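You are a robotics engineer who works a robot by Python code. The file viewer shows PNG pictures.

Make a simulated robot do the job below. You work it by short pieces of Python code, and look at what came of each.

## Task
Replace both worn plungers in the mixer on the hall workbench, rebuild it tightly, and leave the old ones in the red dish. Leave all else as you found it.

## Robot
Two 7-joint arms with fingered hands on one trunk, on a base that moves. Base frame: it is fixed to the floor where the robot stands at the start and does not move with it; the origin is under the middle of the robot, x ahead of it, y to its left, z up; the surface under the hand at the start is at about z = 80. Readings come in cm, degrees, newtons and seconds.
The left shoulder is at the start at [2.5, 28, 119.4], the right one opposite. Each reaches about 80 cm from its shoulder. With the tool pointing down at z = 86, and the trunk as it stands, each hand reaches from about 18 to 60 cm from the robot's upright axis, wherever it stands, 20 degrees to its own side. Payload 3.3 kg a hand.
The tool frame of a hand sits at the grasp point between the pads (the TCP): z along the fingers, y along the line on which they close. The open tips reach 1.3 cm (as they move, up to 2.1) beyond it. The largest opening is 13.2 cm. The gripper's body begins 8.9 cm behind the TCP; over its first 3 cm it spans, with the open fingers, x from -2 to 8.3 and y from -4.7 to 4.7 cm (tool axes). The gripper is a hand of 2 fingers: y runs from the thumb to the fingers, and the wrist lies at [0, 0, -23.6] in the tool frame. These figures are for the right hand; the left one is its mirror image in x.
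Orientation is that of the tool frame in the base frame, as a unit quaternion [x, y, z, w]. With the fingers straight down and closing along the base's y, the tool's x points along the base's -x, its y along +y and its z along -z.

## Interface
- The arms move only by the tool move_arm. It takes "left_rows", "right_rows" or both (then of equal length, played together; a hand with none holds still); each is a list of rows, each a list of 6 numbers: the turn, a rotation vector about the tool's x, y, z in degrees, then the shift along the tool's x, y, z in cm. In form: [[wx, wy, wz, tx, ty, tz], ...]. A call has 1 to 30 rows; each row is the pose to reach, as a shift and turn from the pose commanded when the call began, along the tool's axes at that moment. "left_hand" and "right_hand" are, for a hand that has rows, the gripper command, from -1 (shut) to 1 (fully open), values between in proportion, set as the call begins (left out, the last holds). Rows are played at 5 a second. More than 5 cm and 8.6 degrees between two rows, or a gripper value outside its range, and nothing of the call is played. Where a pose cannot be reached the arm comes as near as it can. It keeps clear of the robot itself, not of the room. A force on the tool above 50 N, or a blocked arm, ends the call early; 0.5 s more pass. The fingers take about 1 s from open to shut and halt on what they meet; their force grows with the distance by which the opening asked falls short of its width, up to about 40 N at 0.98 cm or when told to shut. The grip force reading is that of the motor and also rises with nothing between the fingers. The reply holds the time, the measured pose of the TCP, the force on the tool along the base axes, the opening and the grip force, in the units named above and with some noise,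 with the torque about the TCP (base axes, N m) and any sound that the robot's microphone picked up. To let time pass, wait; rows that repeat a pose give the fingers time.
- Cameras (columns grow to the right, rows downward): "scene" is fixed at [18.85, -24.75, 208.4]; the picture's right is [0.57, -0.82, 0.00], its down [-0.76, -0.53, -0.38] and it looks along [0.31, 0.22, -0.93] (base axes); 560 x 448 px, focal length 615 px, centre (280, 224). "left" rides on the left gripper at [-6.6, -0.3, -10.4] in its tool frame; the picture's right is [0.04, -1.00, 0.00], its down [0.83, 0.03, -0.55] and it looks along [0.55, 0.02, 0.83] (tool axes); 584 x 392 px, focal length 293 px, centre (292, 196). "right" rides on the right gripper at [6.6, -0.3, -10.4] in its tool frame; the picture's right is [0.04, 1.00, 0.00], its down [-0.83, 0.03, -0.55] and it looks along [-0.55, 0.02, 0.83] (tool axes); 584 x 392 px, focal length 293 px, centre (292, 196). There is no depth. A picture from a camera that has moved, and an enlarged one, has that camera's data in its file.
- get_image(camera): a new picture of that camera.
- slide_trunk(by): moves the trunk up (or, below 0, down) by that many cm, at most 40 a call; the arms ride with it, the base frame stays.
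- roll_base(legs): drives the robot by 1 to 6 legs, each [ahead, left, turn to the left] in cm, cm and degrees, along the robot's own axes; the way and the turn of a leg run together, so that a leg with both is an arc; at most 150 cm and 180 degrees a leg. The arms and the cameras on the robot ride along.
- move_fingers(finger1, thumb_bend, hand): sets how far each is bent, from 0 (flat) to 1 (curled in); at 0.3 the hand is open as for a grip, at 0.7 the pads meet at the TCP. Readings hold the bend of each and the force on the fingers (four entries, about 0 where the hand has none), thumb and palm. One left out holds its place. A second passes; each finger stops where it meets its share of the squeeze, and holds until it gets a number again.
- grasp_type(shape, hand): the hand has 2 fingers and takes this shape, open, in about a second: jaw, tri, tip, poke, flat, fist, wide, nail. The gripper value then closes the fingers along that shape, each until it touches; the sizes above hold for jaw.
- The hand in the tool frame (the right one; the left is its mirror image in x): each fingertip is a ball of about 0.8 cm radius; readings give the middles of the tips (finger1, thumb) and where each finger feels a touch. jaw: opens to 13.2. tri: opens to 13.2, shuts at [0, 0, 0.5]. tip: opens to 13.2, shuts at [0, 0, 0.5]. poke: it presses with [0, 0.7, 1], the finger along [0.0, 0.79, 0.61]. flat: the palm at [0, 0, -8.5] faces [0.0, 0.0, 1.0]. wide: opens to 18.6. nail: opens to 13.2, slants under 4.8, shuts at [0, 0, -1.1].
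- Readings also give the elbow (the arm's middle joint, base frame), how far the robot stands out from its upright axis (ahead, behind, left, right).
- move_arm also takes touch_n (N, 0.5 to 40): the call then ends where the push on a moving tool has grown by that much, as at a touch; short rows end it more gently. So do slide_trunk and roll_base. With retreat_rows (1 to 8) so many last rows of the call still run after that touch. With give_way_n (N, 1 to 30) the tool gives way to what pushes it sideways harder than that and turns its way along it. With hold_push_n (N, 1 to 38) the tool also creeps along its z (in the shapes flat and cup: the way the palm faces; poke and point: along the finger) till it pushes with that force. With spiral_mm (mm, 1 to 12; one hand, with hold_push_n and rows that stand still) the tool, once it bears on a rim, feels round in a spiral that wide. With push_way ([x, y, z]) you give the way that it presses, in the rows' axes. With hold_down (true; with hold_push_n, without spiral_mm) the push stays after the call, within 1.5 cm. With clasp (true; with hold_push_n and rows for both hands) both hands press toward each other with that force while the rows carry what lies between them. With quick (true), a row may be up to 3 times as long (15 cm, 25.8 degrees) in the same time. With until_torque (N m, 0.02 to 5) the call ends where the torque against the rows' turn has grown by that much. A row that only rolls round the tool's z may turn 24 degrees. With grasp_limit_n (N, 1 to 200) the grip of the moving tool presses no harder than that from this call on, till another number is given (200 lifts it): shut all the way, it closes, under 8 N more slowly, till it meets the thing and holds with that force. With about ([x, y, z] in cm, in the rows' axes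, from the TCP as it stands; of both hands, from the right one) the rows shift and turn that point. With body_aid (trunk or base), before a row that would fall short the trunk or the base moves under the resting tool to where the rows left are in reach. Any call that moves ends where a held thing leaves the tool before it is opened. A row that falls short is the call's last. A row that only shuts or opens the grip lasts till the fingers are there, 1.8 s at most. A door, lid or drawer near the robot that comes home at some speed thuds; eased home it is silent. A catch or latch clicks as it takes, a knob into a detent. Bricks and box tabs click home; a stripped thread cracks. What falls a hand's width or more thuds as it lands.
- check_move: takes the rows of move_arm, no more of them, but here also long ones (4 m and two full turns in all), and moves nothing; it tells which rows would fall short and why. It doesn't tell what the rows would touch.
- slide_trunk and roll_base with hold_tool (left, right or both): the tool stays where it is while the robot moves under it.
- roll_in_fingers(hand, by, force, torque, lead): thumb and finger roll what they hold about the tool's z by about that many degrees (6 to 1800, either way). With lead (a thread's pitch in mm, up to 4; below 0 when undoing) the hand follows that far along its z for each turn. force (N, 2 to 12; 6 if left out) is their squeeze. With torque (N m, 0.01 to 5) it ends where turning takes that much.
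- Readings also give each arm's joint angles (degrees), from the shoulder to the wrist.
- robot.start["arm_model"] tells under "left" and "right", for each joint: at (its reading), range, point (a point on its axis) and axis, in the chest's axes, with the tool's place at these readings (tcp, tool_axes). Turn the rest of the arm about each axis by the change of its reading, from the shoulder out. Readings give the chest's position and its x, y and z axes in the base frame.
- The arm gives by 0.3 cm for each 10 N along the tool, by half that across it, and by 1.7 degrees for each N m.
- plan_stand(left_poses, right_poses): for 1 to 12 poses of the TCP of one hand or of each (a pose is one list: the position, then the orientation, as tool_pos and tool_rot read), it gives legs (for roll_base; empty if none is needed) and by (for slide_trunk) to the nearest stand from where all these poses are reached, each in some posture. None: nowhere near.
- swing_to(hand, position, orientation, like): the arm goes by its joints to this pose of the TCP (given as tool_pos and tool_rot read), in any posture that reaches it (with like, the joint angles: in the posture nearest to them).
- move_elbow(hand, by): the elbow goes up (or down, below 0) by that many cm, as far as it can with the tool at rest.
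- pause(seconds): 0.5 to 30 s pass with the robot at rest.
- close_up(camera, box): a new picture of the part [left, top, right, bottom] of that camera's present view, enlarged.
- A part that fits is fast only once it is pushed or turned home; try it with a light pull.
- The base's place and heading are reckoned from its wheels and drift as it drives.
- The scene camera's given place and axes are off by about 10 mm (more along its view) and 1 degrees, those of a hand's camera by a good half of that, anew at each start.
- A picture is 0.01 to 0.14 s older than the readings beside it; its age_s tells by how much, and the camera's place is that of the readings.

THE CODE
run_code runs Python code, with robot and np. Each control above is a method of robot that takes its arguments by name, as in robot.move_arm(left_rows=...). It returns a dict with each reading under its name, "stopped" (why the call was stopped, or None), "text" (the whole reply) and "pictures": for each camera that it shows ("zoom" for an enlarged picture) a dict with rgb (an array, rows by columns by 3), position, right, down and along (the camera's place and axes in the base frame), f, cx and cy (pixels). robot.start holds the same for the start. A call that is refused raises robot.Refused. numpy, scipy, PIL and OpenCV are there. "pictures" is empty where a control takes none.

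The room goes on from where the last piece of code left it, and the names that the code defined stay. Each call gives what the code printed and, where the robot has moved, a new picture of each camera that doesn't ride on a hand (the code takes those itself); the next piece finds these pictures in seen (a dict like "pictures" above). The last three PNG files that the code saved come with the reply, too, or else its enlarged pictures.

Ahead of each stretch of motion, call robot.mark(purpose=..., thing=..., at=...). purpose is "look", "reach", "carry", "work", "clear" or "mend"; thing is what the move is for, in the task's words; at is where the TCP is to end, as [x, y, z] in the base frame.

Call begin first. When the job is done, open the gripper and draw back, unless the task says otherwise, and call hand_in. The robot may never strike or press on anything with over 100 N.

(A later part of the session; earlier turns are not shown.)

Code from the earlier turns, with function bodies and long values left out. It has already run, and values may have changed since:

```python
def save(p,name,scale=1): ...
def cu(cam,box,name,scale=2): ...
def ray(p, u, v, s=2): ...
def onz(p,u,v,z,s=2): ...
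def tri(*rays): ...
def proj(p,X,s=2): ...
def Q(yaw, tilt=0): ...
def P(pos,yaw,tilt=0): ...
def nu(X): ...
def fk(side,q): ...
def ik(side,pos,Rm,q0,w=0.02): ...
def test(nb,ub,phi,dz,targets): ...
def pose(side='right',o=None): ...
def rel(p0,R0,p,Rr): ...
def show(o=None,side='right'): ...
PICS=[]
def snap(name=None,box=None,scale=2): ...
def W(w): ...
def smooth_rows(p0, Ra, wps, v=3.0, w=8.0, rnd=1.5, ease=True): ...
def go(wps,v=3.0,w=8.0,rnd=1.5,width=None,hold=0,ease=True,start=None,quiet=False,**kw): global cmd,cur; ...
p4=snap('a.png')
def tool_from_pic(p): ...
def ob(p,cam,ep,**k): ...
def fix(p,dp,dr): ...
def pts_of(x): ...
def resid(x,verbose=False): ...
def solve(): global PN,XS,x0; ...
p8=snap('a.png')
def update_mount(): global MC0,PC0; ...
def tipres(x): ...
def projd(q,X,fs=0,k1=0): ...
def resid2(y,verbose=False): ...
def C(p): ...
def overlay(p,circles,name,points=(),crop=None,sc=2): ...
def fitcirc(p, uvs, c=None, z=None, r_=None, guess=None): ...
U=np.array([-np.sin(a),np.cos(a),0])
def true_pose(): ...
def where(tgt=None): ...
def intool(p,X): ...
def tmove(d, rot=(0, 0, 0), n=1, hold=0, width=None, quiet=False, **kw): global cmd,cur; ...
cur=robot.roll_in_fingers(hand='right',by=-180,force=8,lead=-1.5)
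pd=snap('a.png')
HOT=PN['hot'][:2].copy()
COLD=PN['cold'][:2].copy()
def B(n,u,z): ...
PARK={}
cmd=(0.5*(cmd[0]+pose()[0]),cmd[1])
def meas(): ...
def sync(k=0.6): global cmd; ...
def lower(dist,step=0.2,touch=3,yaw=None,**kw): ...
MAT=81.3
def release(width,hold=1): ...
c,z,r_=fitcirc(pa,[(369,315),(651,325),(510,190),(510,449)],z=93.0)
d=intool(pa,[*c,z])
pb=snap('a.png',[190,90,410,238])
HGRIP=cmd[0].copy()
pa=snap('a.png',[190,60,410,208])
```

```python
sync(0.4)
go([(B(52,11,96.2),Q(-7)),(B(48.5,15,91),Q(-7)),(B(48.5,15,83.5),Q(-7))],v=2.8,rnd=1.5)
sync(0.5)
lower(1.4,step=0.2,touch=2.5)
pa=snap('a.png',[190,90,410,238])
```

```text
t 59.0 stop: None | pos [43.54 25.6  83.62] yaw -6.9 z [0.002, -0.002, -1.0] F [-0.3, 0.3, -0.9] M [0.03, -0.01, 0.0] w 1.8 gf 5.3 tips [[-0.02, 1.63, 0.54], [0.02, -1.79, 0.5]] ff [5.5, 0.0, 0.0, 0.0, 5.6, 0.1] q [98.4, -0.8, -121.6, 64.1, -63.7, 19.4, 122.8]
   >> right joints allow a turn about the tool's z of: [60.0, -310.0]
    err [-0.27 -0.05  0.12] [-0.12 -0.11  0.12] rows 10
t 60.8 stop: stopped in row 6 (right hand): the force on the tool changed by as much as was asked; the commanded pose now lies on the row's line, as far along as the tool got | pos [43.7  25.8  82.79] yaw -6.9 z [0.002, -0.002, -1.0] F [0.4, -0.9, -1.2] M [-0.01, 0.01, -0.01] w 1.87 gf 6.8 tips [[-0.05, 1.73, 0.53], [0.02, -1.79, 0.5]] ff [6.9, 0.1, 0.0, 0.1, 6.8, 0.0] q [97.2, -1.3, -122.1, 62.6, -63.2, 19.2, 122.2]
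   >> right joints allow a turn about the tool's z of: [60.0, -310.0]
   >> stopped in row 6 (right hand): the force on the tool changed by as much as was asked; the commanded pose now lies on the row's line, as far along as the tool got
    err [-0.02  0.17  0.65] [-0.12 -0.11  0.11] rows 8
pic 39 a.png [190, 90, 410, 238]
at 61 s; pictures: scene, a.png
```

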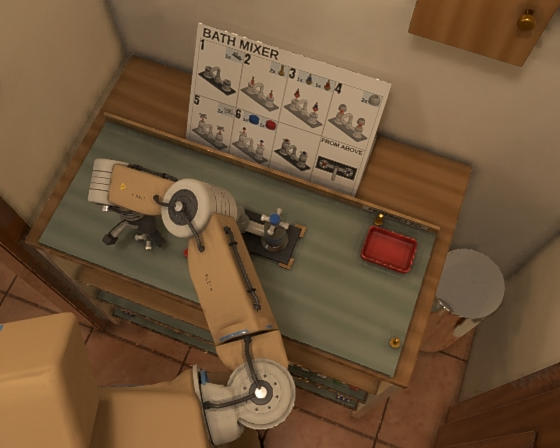

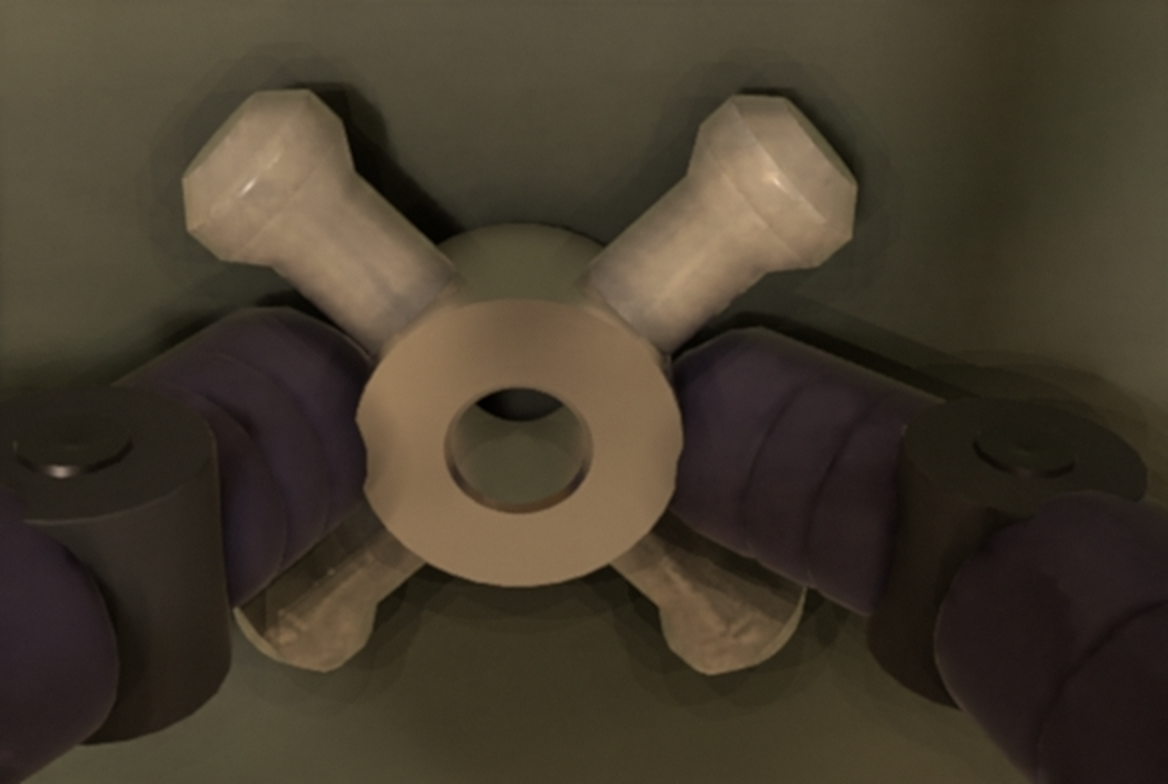

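```python
def onplane(q,u,v,n,d):
    o,dd=ray(q,u,v);return o+dd*(d-o@n)/(dd@n)
um=(nu(np.r_[HOT,0])[1]+nu(np.r_[COLD,0])[1])/2
print('spout',[nu(onplane(C(p8),u,v,U,um)) for u,v in [(205,200),(135,235),(185,295),(280,345),(111,235),(160,312),(250,368)]])
print('spout',[nu(onplane(C(pd),u,v,U,um)) for u,v in [(770,30),(900,90),(1030,180),(1130,280)]])
print('spout',[nu(onplane(C(p4),u,v,U,um)) for u,v in [(310,0),(335,110),(375,210),(415,190)]])
def toolray(p,u,v,x):
    pt,Rt=tool_from_pic(p);n=Rt.apply([1,0,0]);return intool(p,onplane(C(p),u,v,n,pt@n+x))
for nm,p,pts in [('w1.6',PICS[26],[(430,350),(378,350),(205,452),(130,470),(765,350),(810,352),(920,470),(995,495)]),('w4.4',p8,[(342,350),(290,355),(120,455),(27,490),(833,358),(882,365),(990,487),(1070,520)]),('w8.8',p4,[(237,348),(180,355),(30,478),(937,370),(988,382),(1070,515),(1158,555)])]:
    print(nm,[toolray(p,u,v,1.1)[1:] for u,v in pts])
```

```text
spout [array([49.45, -3.23, 90.72]), array([49.42, -3.23, 93.96]), array([51.2 , -3.23, 94.73]), array([53.64, -3.23, 94.13]), array([49.17, -3.23, 94.5 ]), array([51.18, -3.23, 95.75]), array([53.47, -3.23, 95.58])]
spout [array([58.4 , -3.23, 90.62]), array([56.7 , -3.23, 93.64]), array([54.23, -3.23, 94.38]), array([49.99, -3.23, 93.11])]
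spout [array([50.93, -3.23, 94.12]), array([53.59, -3.23, 94.16]), array([56.91, -3.23, 92.68]), array([57.59, -3.23, 87.46])]
w1.6 [array([-2.34, -1.92]), array([-3.14, -1.96]), array([-4.45, -4.5 ]), array([-5.11, -4.85]), array([ 3.02, -1.62]), array([ 3.75, -1.64]), array([ 4.17, -4.52]), array([ 4.85, -4.93])]
w4.4 [array([-3.69, -1.99]), array([-4.41, -2.19]), array([-5.39, -4.6 ]), array([-5.99, -5.21]), array([ 4.06, -1.82]), array([ 4.78, -2.  ]), array([ 4.87, -4.8 ]), array([ 5.46, -5.31])]
w8.8 [array([-5.29, -2.02]), array([-6.01, -2.27]), array([-6.1 , -5.02]), array([ 5.6 , -2.11]), array([ 6.22, -2.43]), array([ 5.52, -5.23]), array([ 6.06, -5.79])]
at 61 s; pictures: none, as the robot has not moved
```

```python
PARK['handle_hot']=(cmd[0].copy(),-7.0)
robot.mark(purpose='clear',thing='hot handle on the mat',at=list(cmd[0]))
release(3.6)
HANDH_pic=snap('b.png',[190,90,410,238])
robot.mark(purpose='reach',thing='hot shroud',at=[*HOT,88.8])
go([(cmd[0]+[0,0,2.5],Q(-7))],v=2.5,ease=False,quiet=True)
go([(cmd[0]+[0,0,6],Q(-10)),(B(52,10.5,96.5),Q(-22)),([*HOT,96.5],Q(-35)),([*HOT,93],Q(-35))],v=3.2,rnd=1.5,hold=1,width=6.2)
sync()
pa=snap('a.png',[170,40,430,215])
```

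```text
t 62.0 stop: None | pos [43.81 25.73 82.7 ] yaw -6.9 z [0.002, -0.002, -1.0] F [-0.1, -1.0, 0.2] M [0.0, 0.04, 0.02] w 3.61 gf 0.0 tips [[0.0, 2.6, 0.51], [0.05, -2.67, 0.49]] ff [0.1, 0.0, 0.0, 0.0, 0.1, 0.0] q [97.2, -1.2, -122.1, 62.7, -63.1, 19.1, 122.1]
   >> right joints allow a turn about the tool's z of: [60.0, -310.0]
pic 40 b.png [190, 90, 410, 238]
t 64.9 stop: None | pos [55.43 17.43 92.94] yaw -34.9 z [-0.008, 0.002, -1.0] F [-0.5, 1.1, -0.4] M [0.01, 0.0, 0.03] w 6.16 gf 0.1 tips [[-0.06, 3.94, 0.54], [0.01, -4.01, 0.51]] ff [0.0, 0.0, 0.0, 0.0, 0.0, 0.0] q [113.0, 20.3, -124.2, 74.8, -69.2, 26.4, 136.5]
   >> right joints allow a turn about the tool's z of: [40.0, -320.0]
    err [ 0.13 -0.22 -0.06] [0.14 0.44 0.09] rows 10
pic 42 a.png [170, 40, 430, 215]
at 65 s; pictures: scene, b.png, a.png
```

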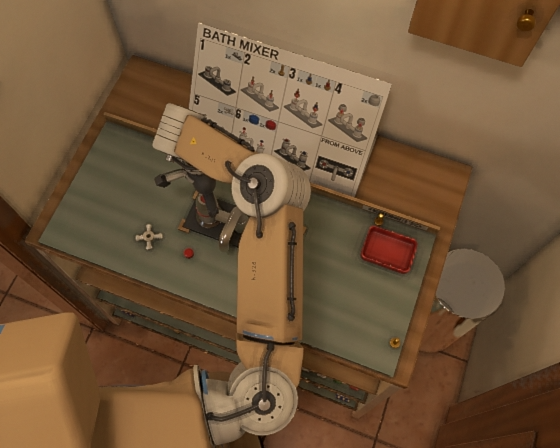

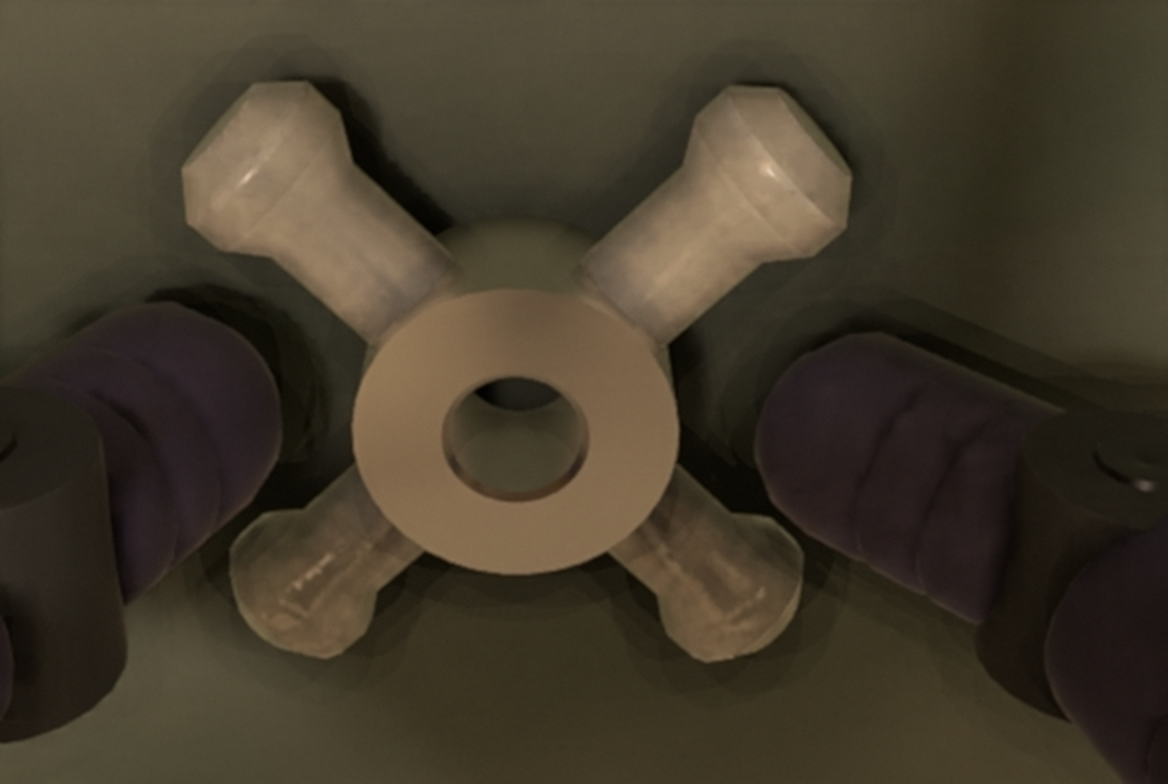

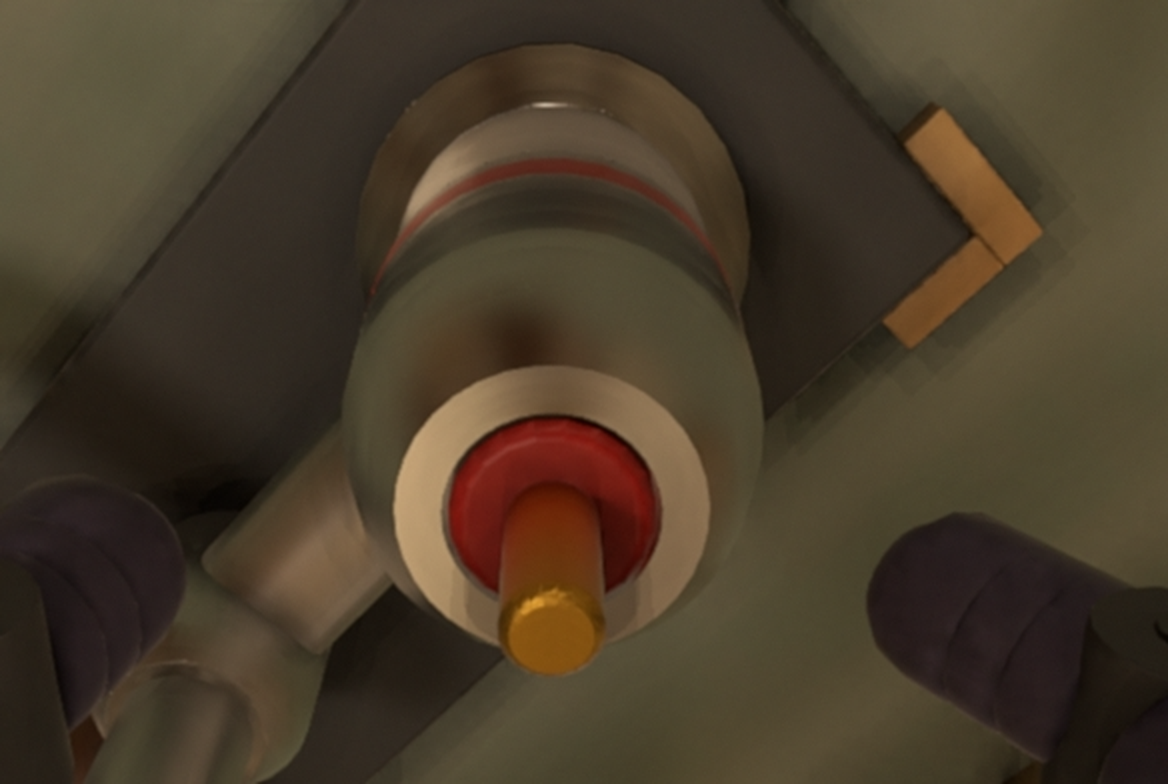

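```python
c,z,r_=fitcirc(HANDH_pic,[(352,430),(680,434),(516,289),(516,576)],r_=1.2,guess=83);HANDH=c.copy();print(intool(HANDH_pic,[*c,z]))
c,z,r_=fitcirc(pa,[(394,505),(711,510),(552,365),(450,400),(660,405),(470,625),(640,630)],z=91.5);d=intool(pa,[*c,z]);print(d)
fitcirc(pa,[(443,510),(661,512),(552,414)],c=c,guess=91.5)
fitcirc(pa,[(449,510),(656,512),(552,418)],c=c,guess=91.5)
fitcirc(pa,[(500,628),(606,630),(553,677),(553,584)],c=c,guess=93.5)
fitcirc(pa,[(550,173),(420,228),(690,232),(375,290)],c=c,guess=87)
fitcirc(pa,[(550,228),(420,275),(680,280),(341,420),(763,425)],c=c,guess=89)
fitcirc(pa,[(550,42),(357,230),(749,230),(412,102),(700,110)],guess=82.4,r_=3.0)
overlay(pa,[(c,91.5,r_),(c,87.3,2.3),(c,88.3,2.3),(c,89.3,2.25),(c,90.3,2.0)],'b.png')
```

```text
circle [43.63 25.64] z 82.71 r 1.20 res [0.0, 0.0, -0.0, -0.0]
[ 0.14 -0.08  0.04]
circle [55.28 17.57] z 91.50 r 1.49 res [0.03, 0.0, -0.0, 0.0, -0.02, -0.04, 0.03]
[0.23 0.16 1.44]
circle [55.28 17.57] z 91.52 r 1.04 res [0.02, -0.02, -0.0]
circle [55.28 17.57] z 91.48 r 0.99 res [0.01, -0.01, -0.0]
circle [55.28 17.57] z 93.65 r 0.44 res [0.01, -0.02, 0.0, 0.0]
circle [55.28 17.57] z 87.54 r 2.29 res [0.01, -0.01, -0.01, 0.01]
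circle [55.28 17.57] z 89.82 r 2.23 res [0.04, 0.02, -0.06, 0.02, -0.01]
circle [55.28 17.59] z 82.40 r 3.00 res [-0.0, -0.0, 0.0, 0.01, -0.0]
at 65 s; pictures: b.png
```

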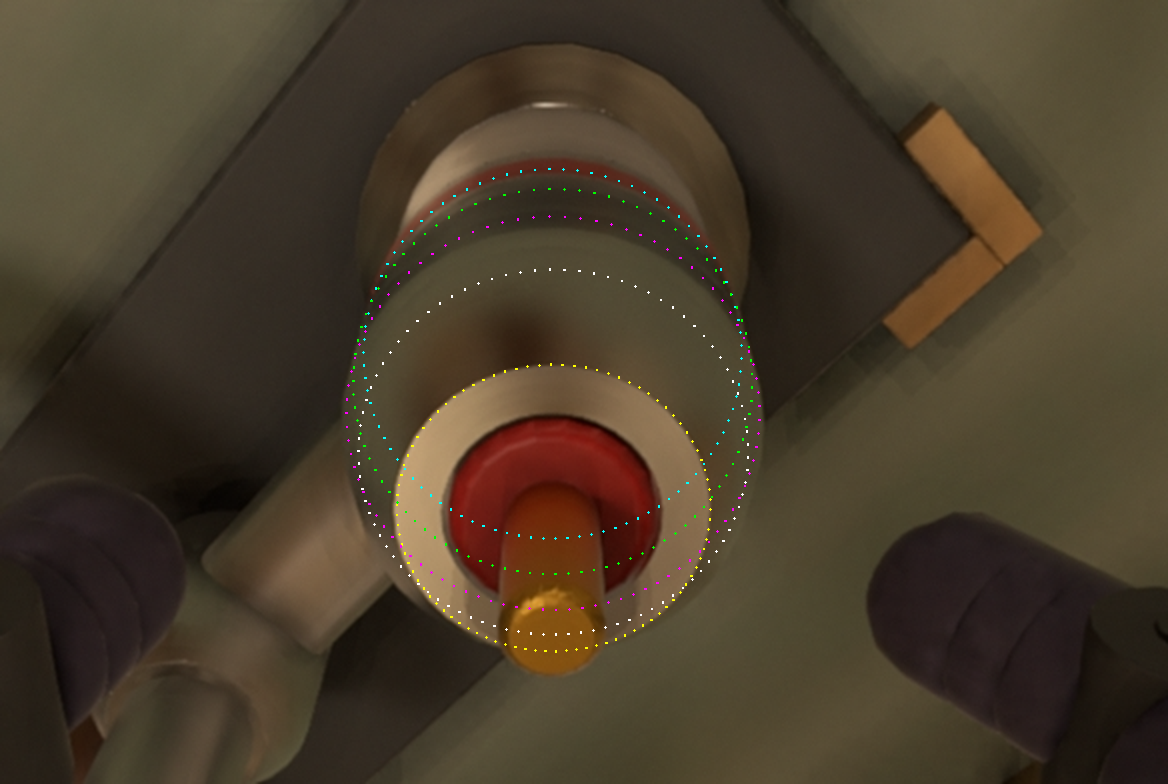

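```python
def aim(p,X):
    # where to command the TCP (xy) so that it comes onto the point X seen in picture p
    d=intool(p,X);return (cmd[0]+cmd[1].apply(d))
t=aim(pa,[*c,91.5]);print(t)
go([([t[0],t[1],89.4],Q(-35))],v=1.8,hold=1)
robot.mark(purpose='carry',thing='hot shroud off the tap to the mat',at=list(B(42,14,82.8)))
tmove([0,0,0],hold=1,width=0,grasp_limit_n=12)
pb=snap('a.png',[170,70,430,245])
sync(0.4);SGRIP=cmd[0].copy()
go([(cmd[0]+[0,0,0.6],Q(-35))],v=0.2,ease=False,touch_n=8,hold=1)
pc=snap('b.png',[170,70,430,245])
```

```text
[55.26 17.75 91.52]
t 66.1 stop: None | pos [55.23 17.61 89.27] yaw -34.9 z [-0.001, 0.004, -1.0] F [-0.2, 0.3, 0.4] M [0.01, 0.03, 0.03] w 6.16 gf 0.1 tips [[-0.06, 3.94, 0.54], [0.01, -4.01, 0.51]] ff [0.0, 0.1, 0.0, 0.0, 0.1, 0.0] q [108.1, 20.1, -124.0, 74.1, -66.3, 22.3, 137.3]
   >> right joints allow a turn about the tool's z of: [40.0, -320.0]
    err [-0.03 -0.14 -0.13] [0.25 0.04 0.09] rows 4
t 67.7 stop: None | pos [55.14 17.63 89.35] yaw -35.0 z [0.002, 0.008, -1.0] F [-0.4, -0.2, -0.4] M [0.0, -0.02, -0.02] w 3.99 gf 11.6 tips [[-0.01, 2.7, 0.47], [0.07, -2.81, 0.57]] ff [10.6, 0.1, 0.0, 0.1, 10.7, 0.0] q [108.2, 20.1, -123.9, 74.4, -66.4, 22.2, 137.5]
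   >> right joints allow a turn about the tool's z of: [40.0, -320.0]
pic 43 a.png [170, 70, 430, 245]
t 69.3 stop: None | pos [55.26 17.68 89.92] yaw -34.9 z [0.002, -0.001, -1.0] F [0.1, 0.5, -0.8] M [-0.02, 0.0, -0.02] w 3.99 gf 12.1 tips [[-0.01, 2.7, 0.47], [0.07, -2.81, 0.57]] ff [10.6, 0.0, 0.0, 0.0, 10.6, 0.0] q [108.9, 19.5, -124.0, 73.8, -67.3, 23.0, 137.2]
   >> right joints allow a turn about the tool's z of: [40.0, -320.0]
    err [ 0.01 -0.02 -0.08] [-0.03 -0.11  0.09] rows 4
pic 45 b.png [170, 70, 430, 245]
at 69 s; pictures: scene, a.png, b.png
```

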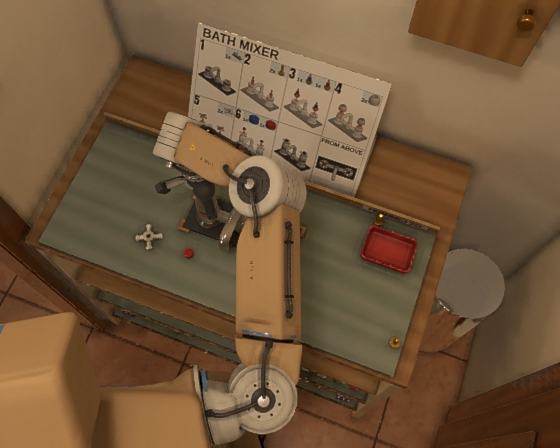

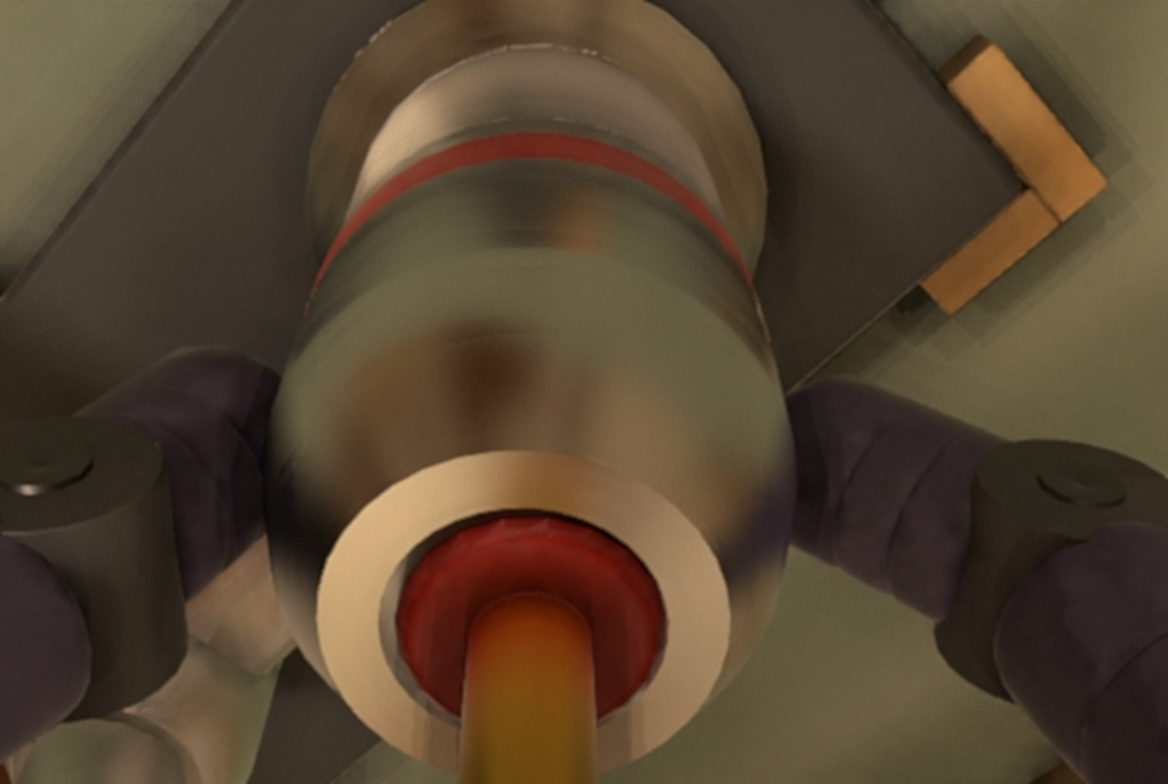

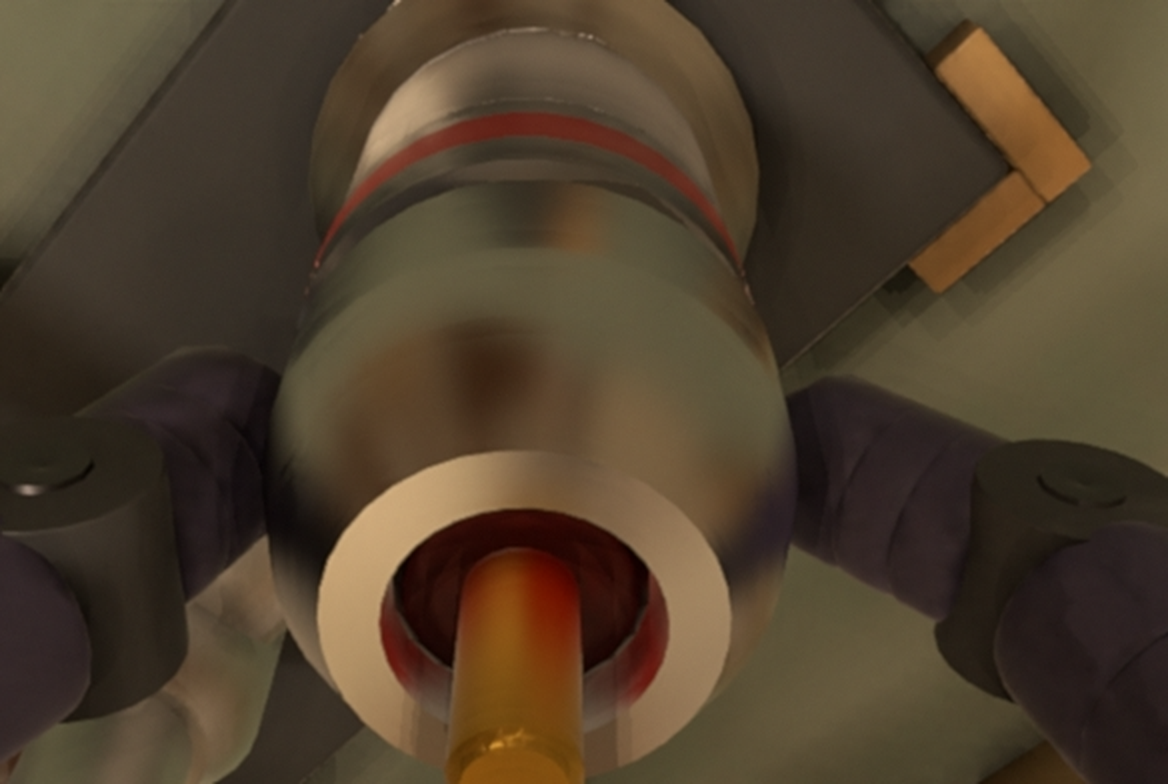

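```python
e1=nu(onz(C(PICS[0]),1062,217,MAT));e2=nu(onz(C(PICS[0]),878,10,MAT));print('mat edge',e1,e2,'handle',nu(np.r_[HANDH,0]))
assert max(e1[0],e2[0])<38.8
go([([cmd[0][0],cmd[0][1],97.3],Q(-35)),(B(50,9.5,97.3),Q(-15)),(B(42,13,91),Q(13)),(B(42,13,83.7),Q(13))],v=2.6,rnd=0.8)
sync(0.5)
lower(1.5,step=0.2,touch=2.5)
pa=snap('a.png',[140,70,440,272])
```

```text
mat edge [38.97 37.51 81.3 ] [39.01 18.02 81.3 ] handle [48.32 15.03  0.  ]
Traceback (most recent call last):
  File "code38", line 3, in <module>
    assert max(e1[0],e2[0])<38.8
           ^^^^^^^^^^^^^^^^^^^^^
AssertionError
at 69 s; pictures: none, as the robot has not moved
```

```python
go([([cmd[0][0],cmd[0][1],97.3],Q(-35)),(B(50,8.5,97.3),Q(-15)),(B(43,11.3,91),Q(13)),(B(43,11.3,83.7),Q(13))],v=2.6,rnd=0.8)
sync(0.5)
lower(1.5,step=0.2,touch=2.5)
pa=snap('a.png',[140,70,440,272])
```

```text
t 72.5 stop: None | pos [39.17 20.82 83.69] yaw 12.7 z [0.0, -0.002, -1.0] F [0.1, -0.8, -0.5] M [0.01, 0.02, -0.01] w 3.94 gf 12.2 tips [[-0.01, 2.7, 0.47], [0.07, -2.81, 0.57]] ff [10.6, 0.0, 0.0, 0.0, 10.6, 0.0] q [103.3, 5.0, -121.8, 90.2, -59.2, 11.4, 120.6]
   >> right joints allow a turn about the tool's z of: [60.0, -300.0]
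    err [-0.13  0.03 -0.01] [-0.11 -0.01 -0.26] rows 14
t 74.4 stop: stopped in row 7 (right hand): the force on the tool changed by as much as was asked; the commanded pose now lies on the row's line, as far along as the tool got | pos [39.14 20.85 82.53] yaw 12.7 z [0.002, 0.0, -1.0] F [0.5, 0.2, 1.3] M [0.0, -0.01, 0.0] w 3.97 gf 11.8 tips [[-0.01, 2.7, 0.47], [0.0, -2.79, 0.42]] ff [11.8, 0.0, 0.0, 0.0, 11.6, 0.1] q [101.8, 4.6, -122.3, 89.0, -58.6, 10.5, 120.0]
   >> right joints allow a turn about the tool's z of: [60.0, -300.0]
   >> stopped in row 7 (right hand): the force on the tool changed by as much as was asked; the commanded pose now lies on the row's line, as far along as the tool got
    err [-0.07  0.06  0.36] [ 0.01 -0.11 -0.12] rows 8
pic 48 a.png [140, 70, 440, 272]
at 74 s; pictures: scene, a.png
```

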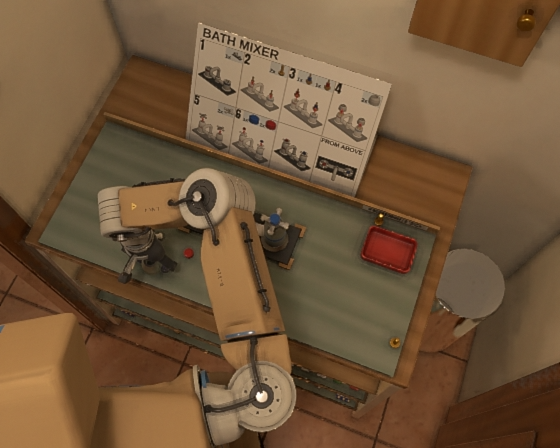

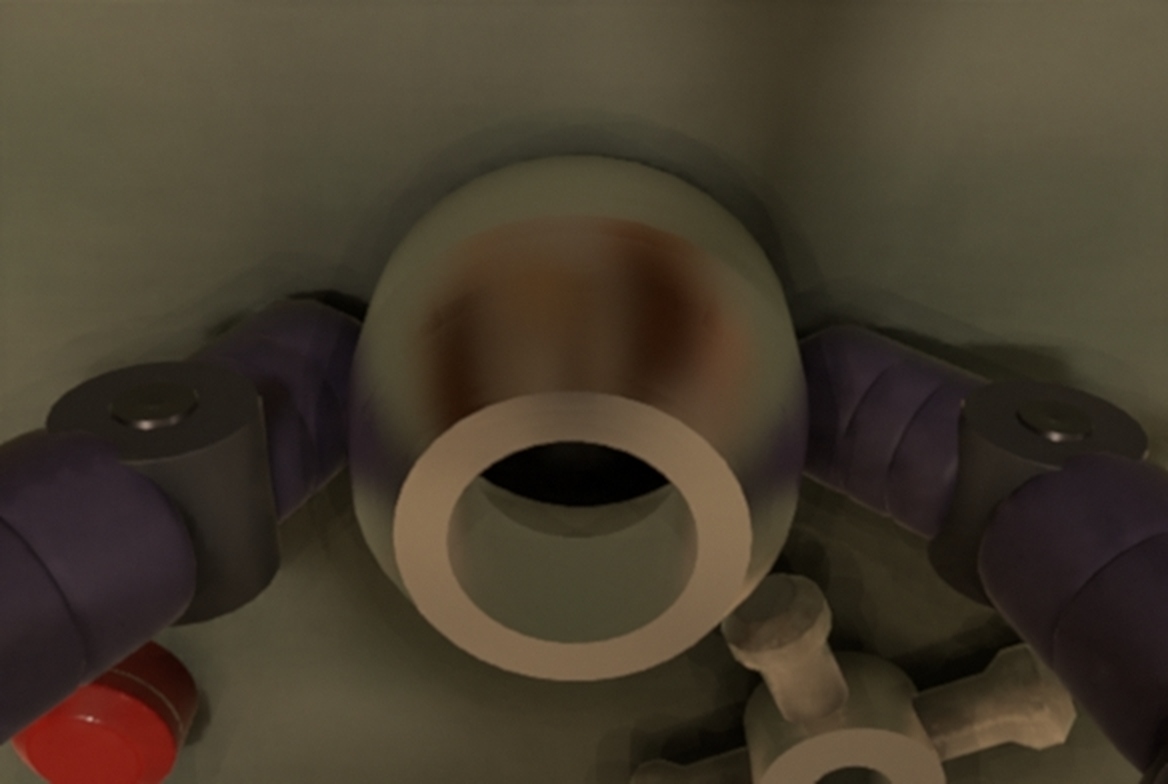

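```python
PARK['shroud_hot']=(cmd[0].copy(),13.0)
robot.mark(purpose='clear',thing='hot shroud on the mat',at=list(cmd[0]))
release(5.8)
SHRH_pic=snap('b.png',[140,70,440,272])
robot.mark(purpose='reach',thing='hot headgear',at=[*HOT,89.2])
go([(cmd[0]+[0,0,8],Q(13)),(B(50,8.5,96.5),Q(-15)),([*HOT,96.5],Q(-35)),([*HOT,93],Q(-35))],v=3.2,rnd=1.5,hold=1)
sync()
pa=snap('a.png',[170,40,430,215])
```

```text
t 76.1 stop: None | pos [39.14 20.87 82.57] yaw 12.5 z [-0.0, 0.004, -1.0] F [-1.0, 0.7, 1.3] M [0.06, 0.02, -0.01] w 6.14 gf 0.0 tips [[0.03, 4.01, 0.52], [0.02, -3.76, 0.45]] ff [1.7, 0.1, 0.1, 0.0, 0.1, 0.1] q [101.9, 4.8, -122.3, 89.2, -58.5, 10.4, 120.0]
   >> right joints allow a turn about the tool's z of: [60.0, -300.0]
pic 49 b.png [140, 70, 440, 272]
t 78.8 stop: None | pos [55.37 17.7  93.02] yaw -35.0 z [-0.007, -0.002, -1.0] F [-0.7, -0.6, 0.7] M [0.02, -0.01, -0.03] w 5.87 gf 0.0 tips [[0.06, 3.7, 0.47], [0.0, -3.72, 0.51]] ff [0.0, 0.0, 0.1, 0.0, 0.0, 0.1] q [112.4, 19.5, -123.0, 72.7, -70.9, 26.5, 135.2]
   >> right joints allow a turn about the tool's z of: [40.0, -320.0]
    err [0.07 0.05 0.02] [-0.12  0.4  -0.02] rows 12
pic 51 a.png [170, 40, 430, 215]
at 79 s; pictures: scene, b.png, a.png
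```

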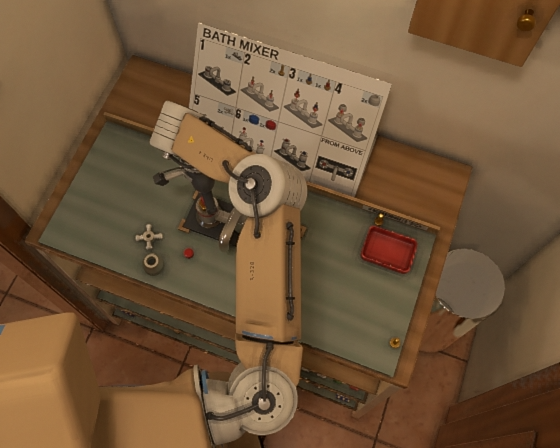

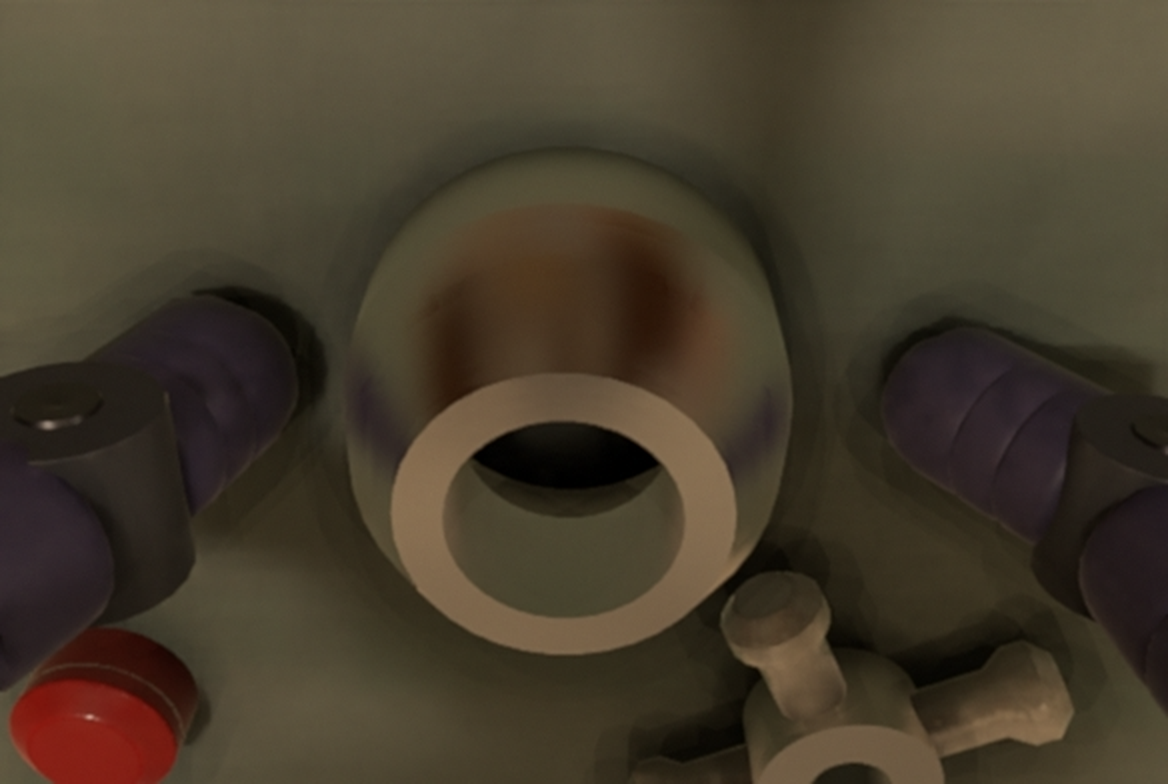

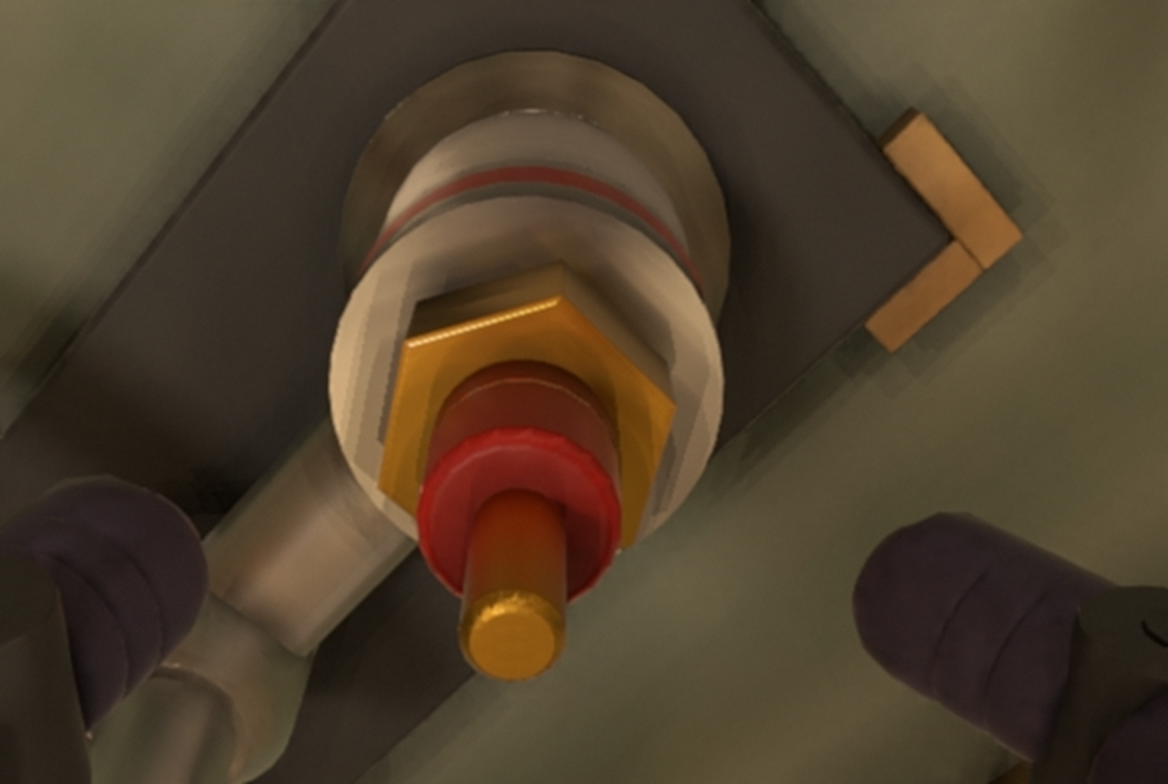

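```python
c,z,r_=fitcirc(SHRH_pic,[(391,513),(737,516),(564,372),(564,656)],r_=1.49,guess=85);SHRH=c.copy();print(intool(SHRH_pic,[*c,z]))
c,z,r_=fitcirc(pa,[(329,380),(724,385),(530,195),(380,255),(670,255),(375,500)],r_=2.3,guess=88);print(intool(pa,[*c,z]));cB=c
c,z,r_=fitcirc(pa,[(417,515),(623,520),(520,426),(450,450),(590,452)],r_=1.0,guess=91.5);print(intool(pa,[*c,z]))
def hexfit(p,uvs,c,z=None,r_=None):
    c,z,r_=fitcirc(p,uvs,c=c,z=z,r_=r_,guess=89.5)
    an=np.array([np.degrees(np.arctan2(*(onz(C(p),u,v,z)[:2]-c)[::-1])) for u,v in uvs])
    a=np.degrees(np.angle(np.exp(6j*np.radians(an)).mean()))/6
    print('corners',an,'-> corner dir %.1f; grip yaw (flats) %.1f mod 60'%(a,a%60));return c,z,r_,a
_,zh,rh,ah=hexfit(pa,[(406,342),(562,295),(677,405),(377,487),(634,548)],cB)
fitcirc(pa,[(415,302),(561,260),(668,365)],c=cB,r_=rh)
```

```text
circle [39.16 20.75] z 84.57 r 1.49 res [-0.0, -0.0, 0.0, 0.0]
[ 0.01 -0.13 -1.94]
circle [55.36 17.63] z 88.17 r 2.30 res [0.02, 0.01, -0.01, 0.01, -0.0, -0.02]
[ 0.11 -0.14  4.86]
circle [55.41 17.59] z 91.40 r 1.00 res [-0.0, 0.0, 0.0, 0.0, -0.0]
[ 0.06 -0.16  1.63]
circle [55.36 17.63] z 89.69 r 1.69 res [-0.01, 0.01, 0.0, -0.01, 0.01]
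corners [-167.27  133.42   74.03 -107.82   12.85] -> corner dir 13.0; grip yaw (flats) 13.0 mod 60
circle [55.36 17.63] z 88.32 r 1.69 res [0.01, -0.01, -0.0]
at 79 s; pictures: none, as the robot has not moved
```

```python
t=aim(pa,[*cB,89.7]);print(t)
go([([t[0],t[1],89.7],Q(-47))],v=1.6,hold=1,width=4.4)
robot.mark(purpose='work',thing='unscrew the hot headgear',at=[*HOT,90.2])
tmove([0,0,0],hold=1,width=0,grasp_limit_n=30)
pb=snap('a.png',[170,70,430,245])
tmove([0,0,0],rot=(0,0,-24),n=6,hold=1,until_torque=1.2)
print(cur.get('right_mean force'))
pc=snap('b.png',[170,70,430,245])
```

```text
[55.21 17.62 89.69]
t 80.0 stop: None | pos [55.19 17.42 89.71] yaw -46.8 z [0.0, 0.0, -1.0] F [0.4, 0.1, -0.3] M [0.02, -0.02, 0.02] w 4.52 gf 0.1 tips [[-0.05, 3.04, 0.44], [0.06, -3.04, 0.38]] ff [0.1, 0.0, 0.0, 0.0, 0.1, 0.0] q [107.2, 20.6, -120.3, 73.1, -70.3, 20.9, 147.2]
   >> right joints allow a turn about the tool's z of: [30.0, -330.0]
    err [-0.02 -0.2   0.01] [0.   0.   0.23] rows 5
t 81.8 stop: None | pos [55.23 17.44 89.73] yaw -46.8 z [0.0, 0.0, -1.0] F [2.7, -2.1, -0.3] M [-0.01, -0.05, -0.01] w 3.04 gf 30.2 tips [[0.0, 2.2, 0.39], [0.06, -2.09, 0.34]] ff [26.7, 0.0, 0.0, 0.0, 26.0, 0.0] q [107.1, 20.7, -120.3, 73.2, -70.3, 20.8, 147.3]
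   >> right joints allow a turn about the tool's z of: [30.0, -330.0]
pic 52 a.png [170, 70, 430, 245]
t 83.4 stop: None | pos [55.27 17.55 89.7 ] yaw -23.4 z [0.0, 0.0, -1.0] F [-0.2, 0.1, -0.9] M [0.04, -0.05, -0.37] w 2.98 gf 29.9 tips [[0.0, 2.2, 0.39], [0.06, -2.09, 0.34]] ff [27.5, 0.1, 0.1, 0.1, 26.9, 0.1] q [108.7, 19.9, -123.7, 74.1, -67.4, 22.7, 125.7]
   >> right joints allow a turn about the tool's z of: [50.0, -310.0]
None
pic 53 b.png [170, 70, 430, 245]
at 83 s; pictures: scene, a.png, b.png
```

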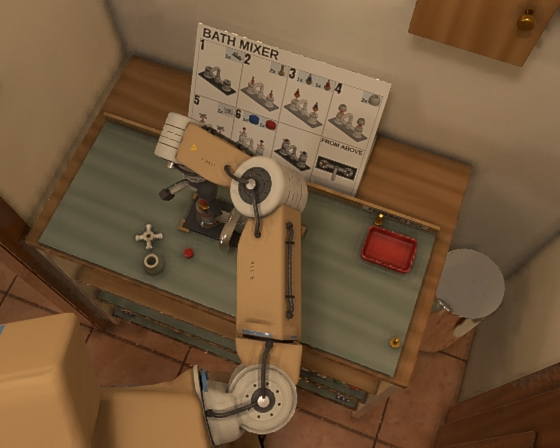

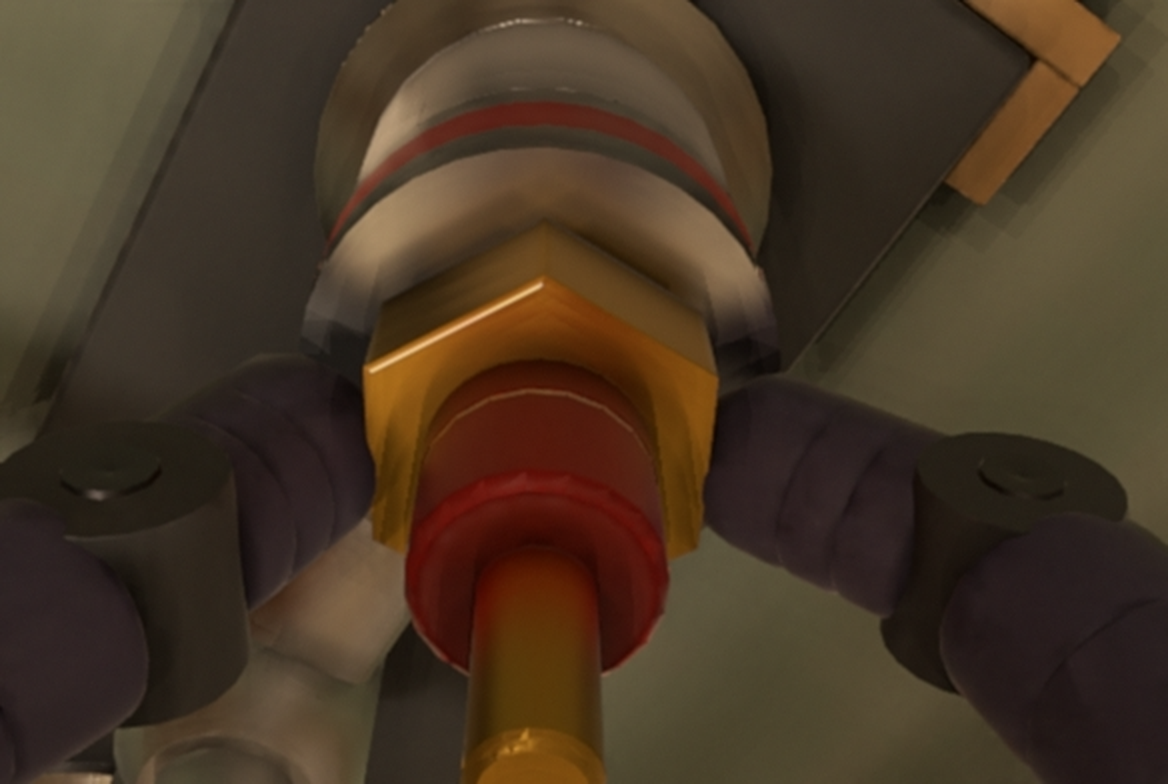

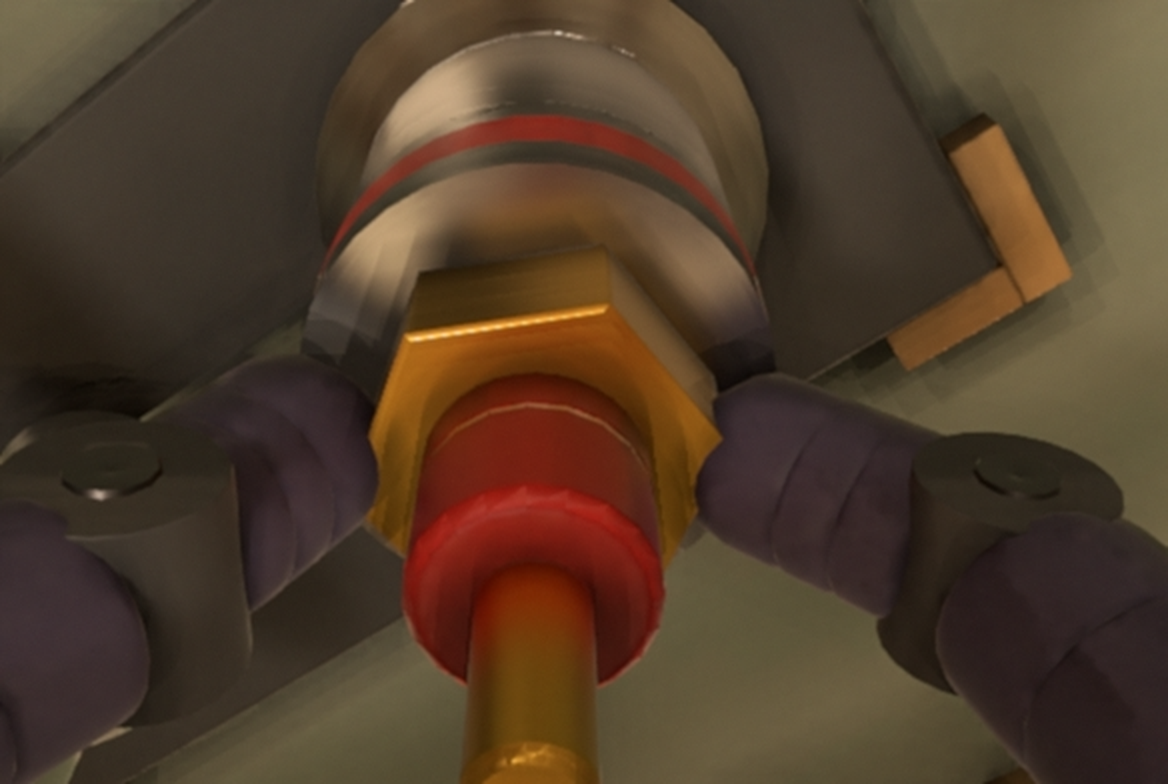

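```python
c1,z1_,r1=fitcirc(pb,[(545,147),(420,175),(670,180),(330,262),(755,268)],r_=2.3,z=88.17);print(intool(pb,[*c1,z1_]))
hexfit(pb,[(364,369),(546,276),(719,376),(372,538),(698,548)],None,z=89.7)
c1,z1_,r1=fitcirc(pc,[(545,162),(420,190),(670,196),(328,272),(755,283)],r_=2.3,z=88.17);print(intool(pc,[*c1,z1_]))
hexfit(pc,[(405,336),(610,305),(723,438),(368,522)],None,z=89.7)
for p_,e in ((pb,[(213,60),(42,432),(1030,62),(800,365)]),(pc,[(215,0),(0,165),(1005,262),(815,378)])):
    X=[onz(C(p_),u,v,82.0) for u,v in e]
    print([np.degrees(np.arctan2(*(X[i+1]-X[i])[1::-1]))%90 for i in (0,2)])
print(cur['text'])
```

```text
circle [55.37 17.56] z 88.17 r 2.30 res [-0.0, 0.01, 0.01, -0.01, -0.01]
[0.15 0.04 1.46]
circle [55.32 17.59] z 89.70 r 1.68 res [0.0, -0.01, 0.01, 0.0, -0.01]
corners [-166.21  132.95   73.46 -107.58   13.1 ] -> corner dir 13.1; grip yaw (flats) 13.1 mod 60
circle [55.36 17.59] z 88.17 r 2.30 res [-0.01, -0.01, 0.0, 0.01, 0.01]
[0.01 0.03 1.53]
circle [55.25 17.62] z 89.70 r 1.61 res [0.01, -0.01, 0.01, -0.0]
corners [-160.47  136.49   78.27  -91.18] -> corner dir 20.6; grip yaw (flats) 20.6 mod 60
[np.float64(13.107004728834724), np.float64(14.445532362512523)]
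[np.float64(11.368469969763126), np.float64(14.229594574877652)]
t: 83.4
left_tool_pos: [6.78, 36.87, 116.34]
left_tool_rot: [-0.409, 0.913, 0.0, -0.001]
left_contact_force: [-0.3, 0.6, -0.3]
left_moment: [0.0, -0.01, 0.02]
left_gripper_width: 13.19
left_grip_force: 0.0
left_shape: jaw
left_bend: [0.3, 0.3]
left_finger forces: [0.0, 0.1, 0.1, 0.0, 0.0, 0.1]
left_fingertips: [[0.01, 7.5, 0.5], [0.05, -7.48, 0.42]]
left_joint angles: [160.2, 27.0, -118.5, 111.5, -76.9, 57.5, -104.6]
left_elbow: [-16.05, 35.09, 144.03]
right_tool_pos: [55.27, 17.55, 89.7]
right_tool_rot: [0.203, 0.979, 0.0, 0.0]
right_contact_force: [-0.2, 0.1, -0.9]
right_moment: [0.04, -0.05, -0.37]
right_gripper_width: 2.98
right_grip_force: 29.9
right_shape: tip
right_bend: [0.62, 0.61]
right_finger forces: [27.5, 0.1, 0.1, 0.1, 26.9, 0.1]
right_fingertips: [[0.0, 2.2, 0.39], [0.06, -2.09, 0.34]]
right_touch: [[-0.01, 1.73, 0.37], [0.04, -1.63, 0.44]]
right_joint angles: [108.7, 19.9, -123.7, 74.1, -67.4, 22.7, 125.7]
right_elbow: [50.42, -2.37, 126.07]
right joints allow a turn about the tool's z of: [50.0, -310.0]
trunk travel left (down, up): [-47.4, 28.7]
robot x, y, heading: [3.75, -0.86, 48.1]
stands out: [54.0, 29.2, 45.8, 43.4]
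chest position: [4.73, -0.15, 119.09]
chest axes: [[0.6663, 0.745, -0.0302], [-0.7454, 0.6666, -0.0001], [0.0201, 0.0226, 0.9995]]
at 83 s; pictures: none, as the robot has not moved
```

```python
tmove([0,0,0],hold=1,width=0,grasp_limit_n=200)
pb=snap('a.png',[170,70,430,245])
tmove([0,0,0],rot=(0,0,-15),n=5,hold=2,until_torque=1.2)
pc=snap('b.png',[170,70,430,245])
```

```text
t 84.3 stop: None | pos [55.25 17.53 89.68] yaw -23.4 z [0.0, 0.002, -1.0] F [1.1, 0.0, 0.7] M [0.08, -0.06, -0.35] w 3.02 gf 39.9 tips [[0.0, 2.2, 0.39], [-0.02, -2.1, 0.41]] ff [36.5, 0.0, 0.0, 0.0, 36.5, 0.0] q [108.7, 20.0, -123.6, 74.3, -67.3, 22.6, 125.8]
   >> right joints allow a turn about the tool's z of: [50.0, -310.0]
pic 54 a.png [170, 70, 430, 245]
t 85.8 stop: None | pos [55.27 17.53 89.69] yaw -8.0 z [0.002, 0.002, -1.0] F [2.8, 0.6, 0.1] M [0.06, -0.04, -0.15] w 3.02 gf 40.1 tips [[0.0, 2.2, 0.39], [0.0, -2.04, 0.26]] ff [36.5, 0.0, 0.0, 0.2, 35.8, 0.1] q [109.8, 19.7, -125.9, 75.3, -65.2, 23.6, 111.8]
   >> right joints allow a turn about the tool's z of: [70.0, -290.0]
pic 55 b.png [170, 70, 430, 245]
at 86 s; pictures: scene, a.png, b.png
```

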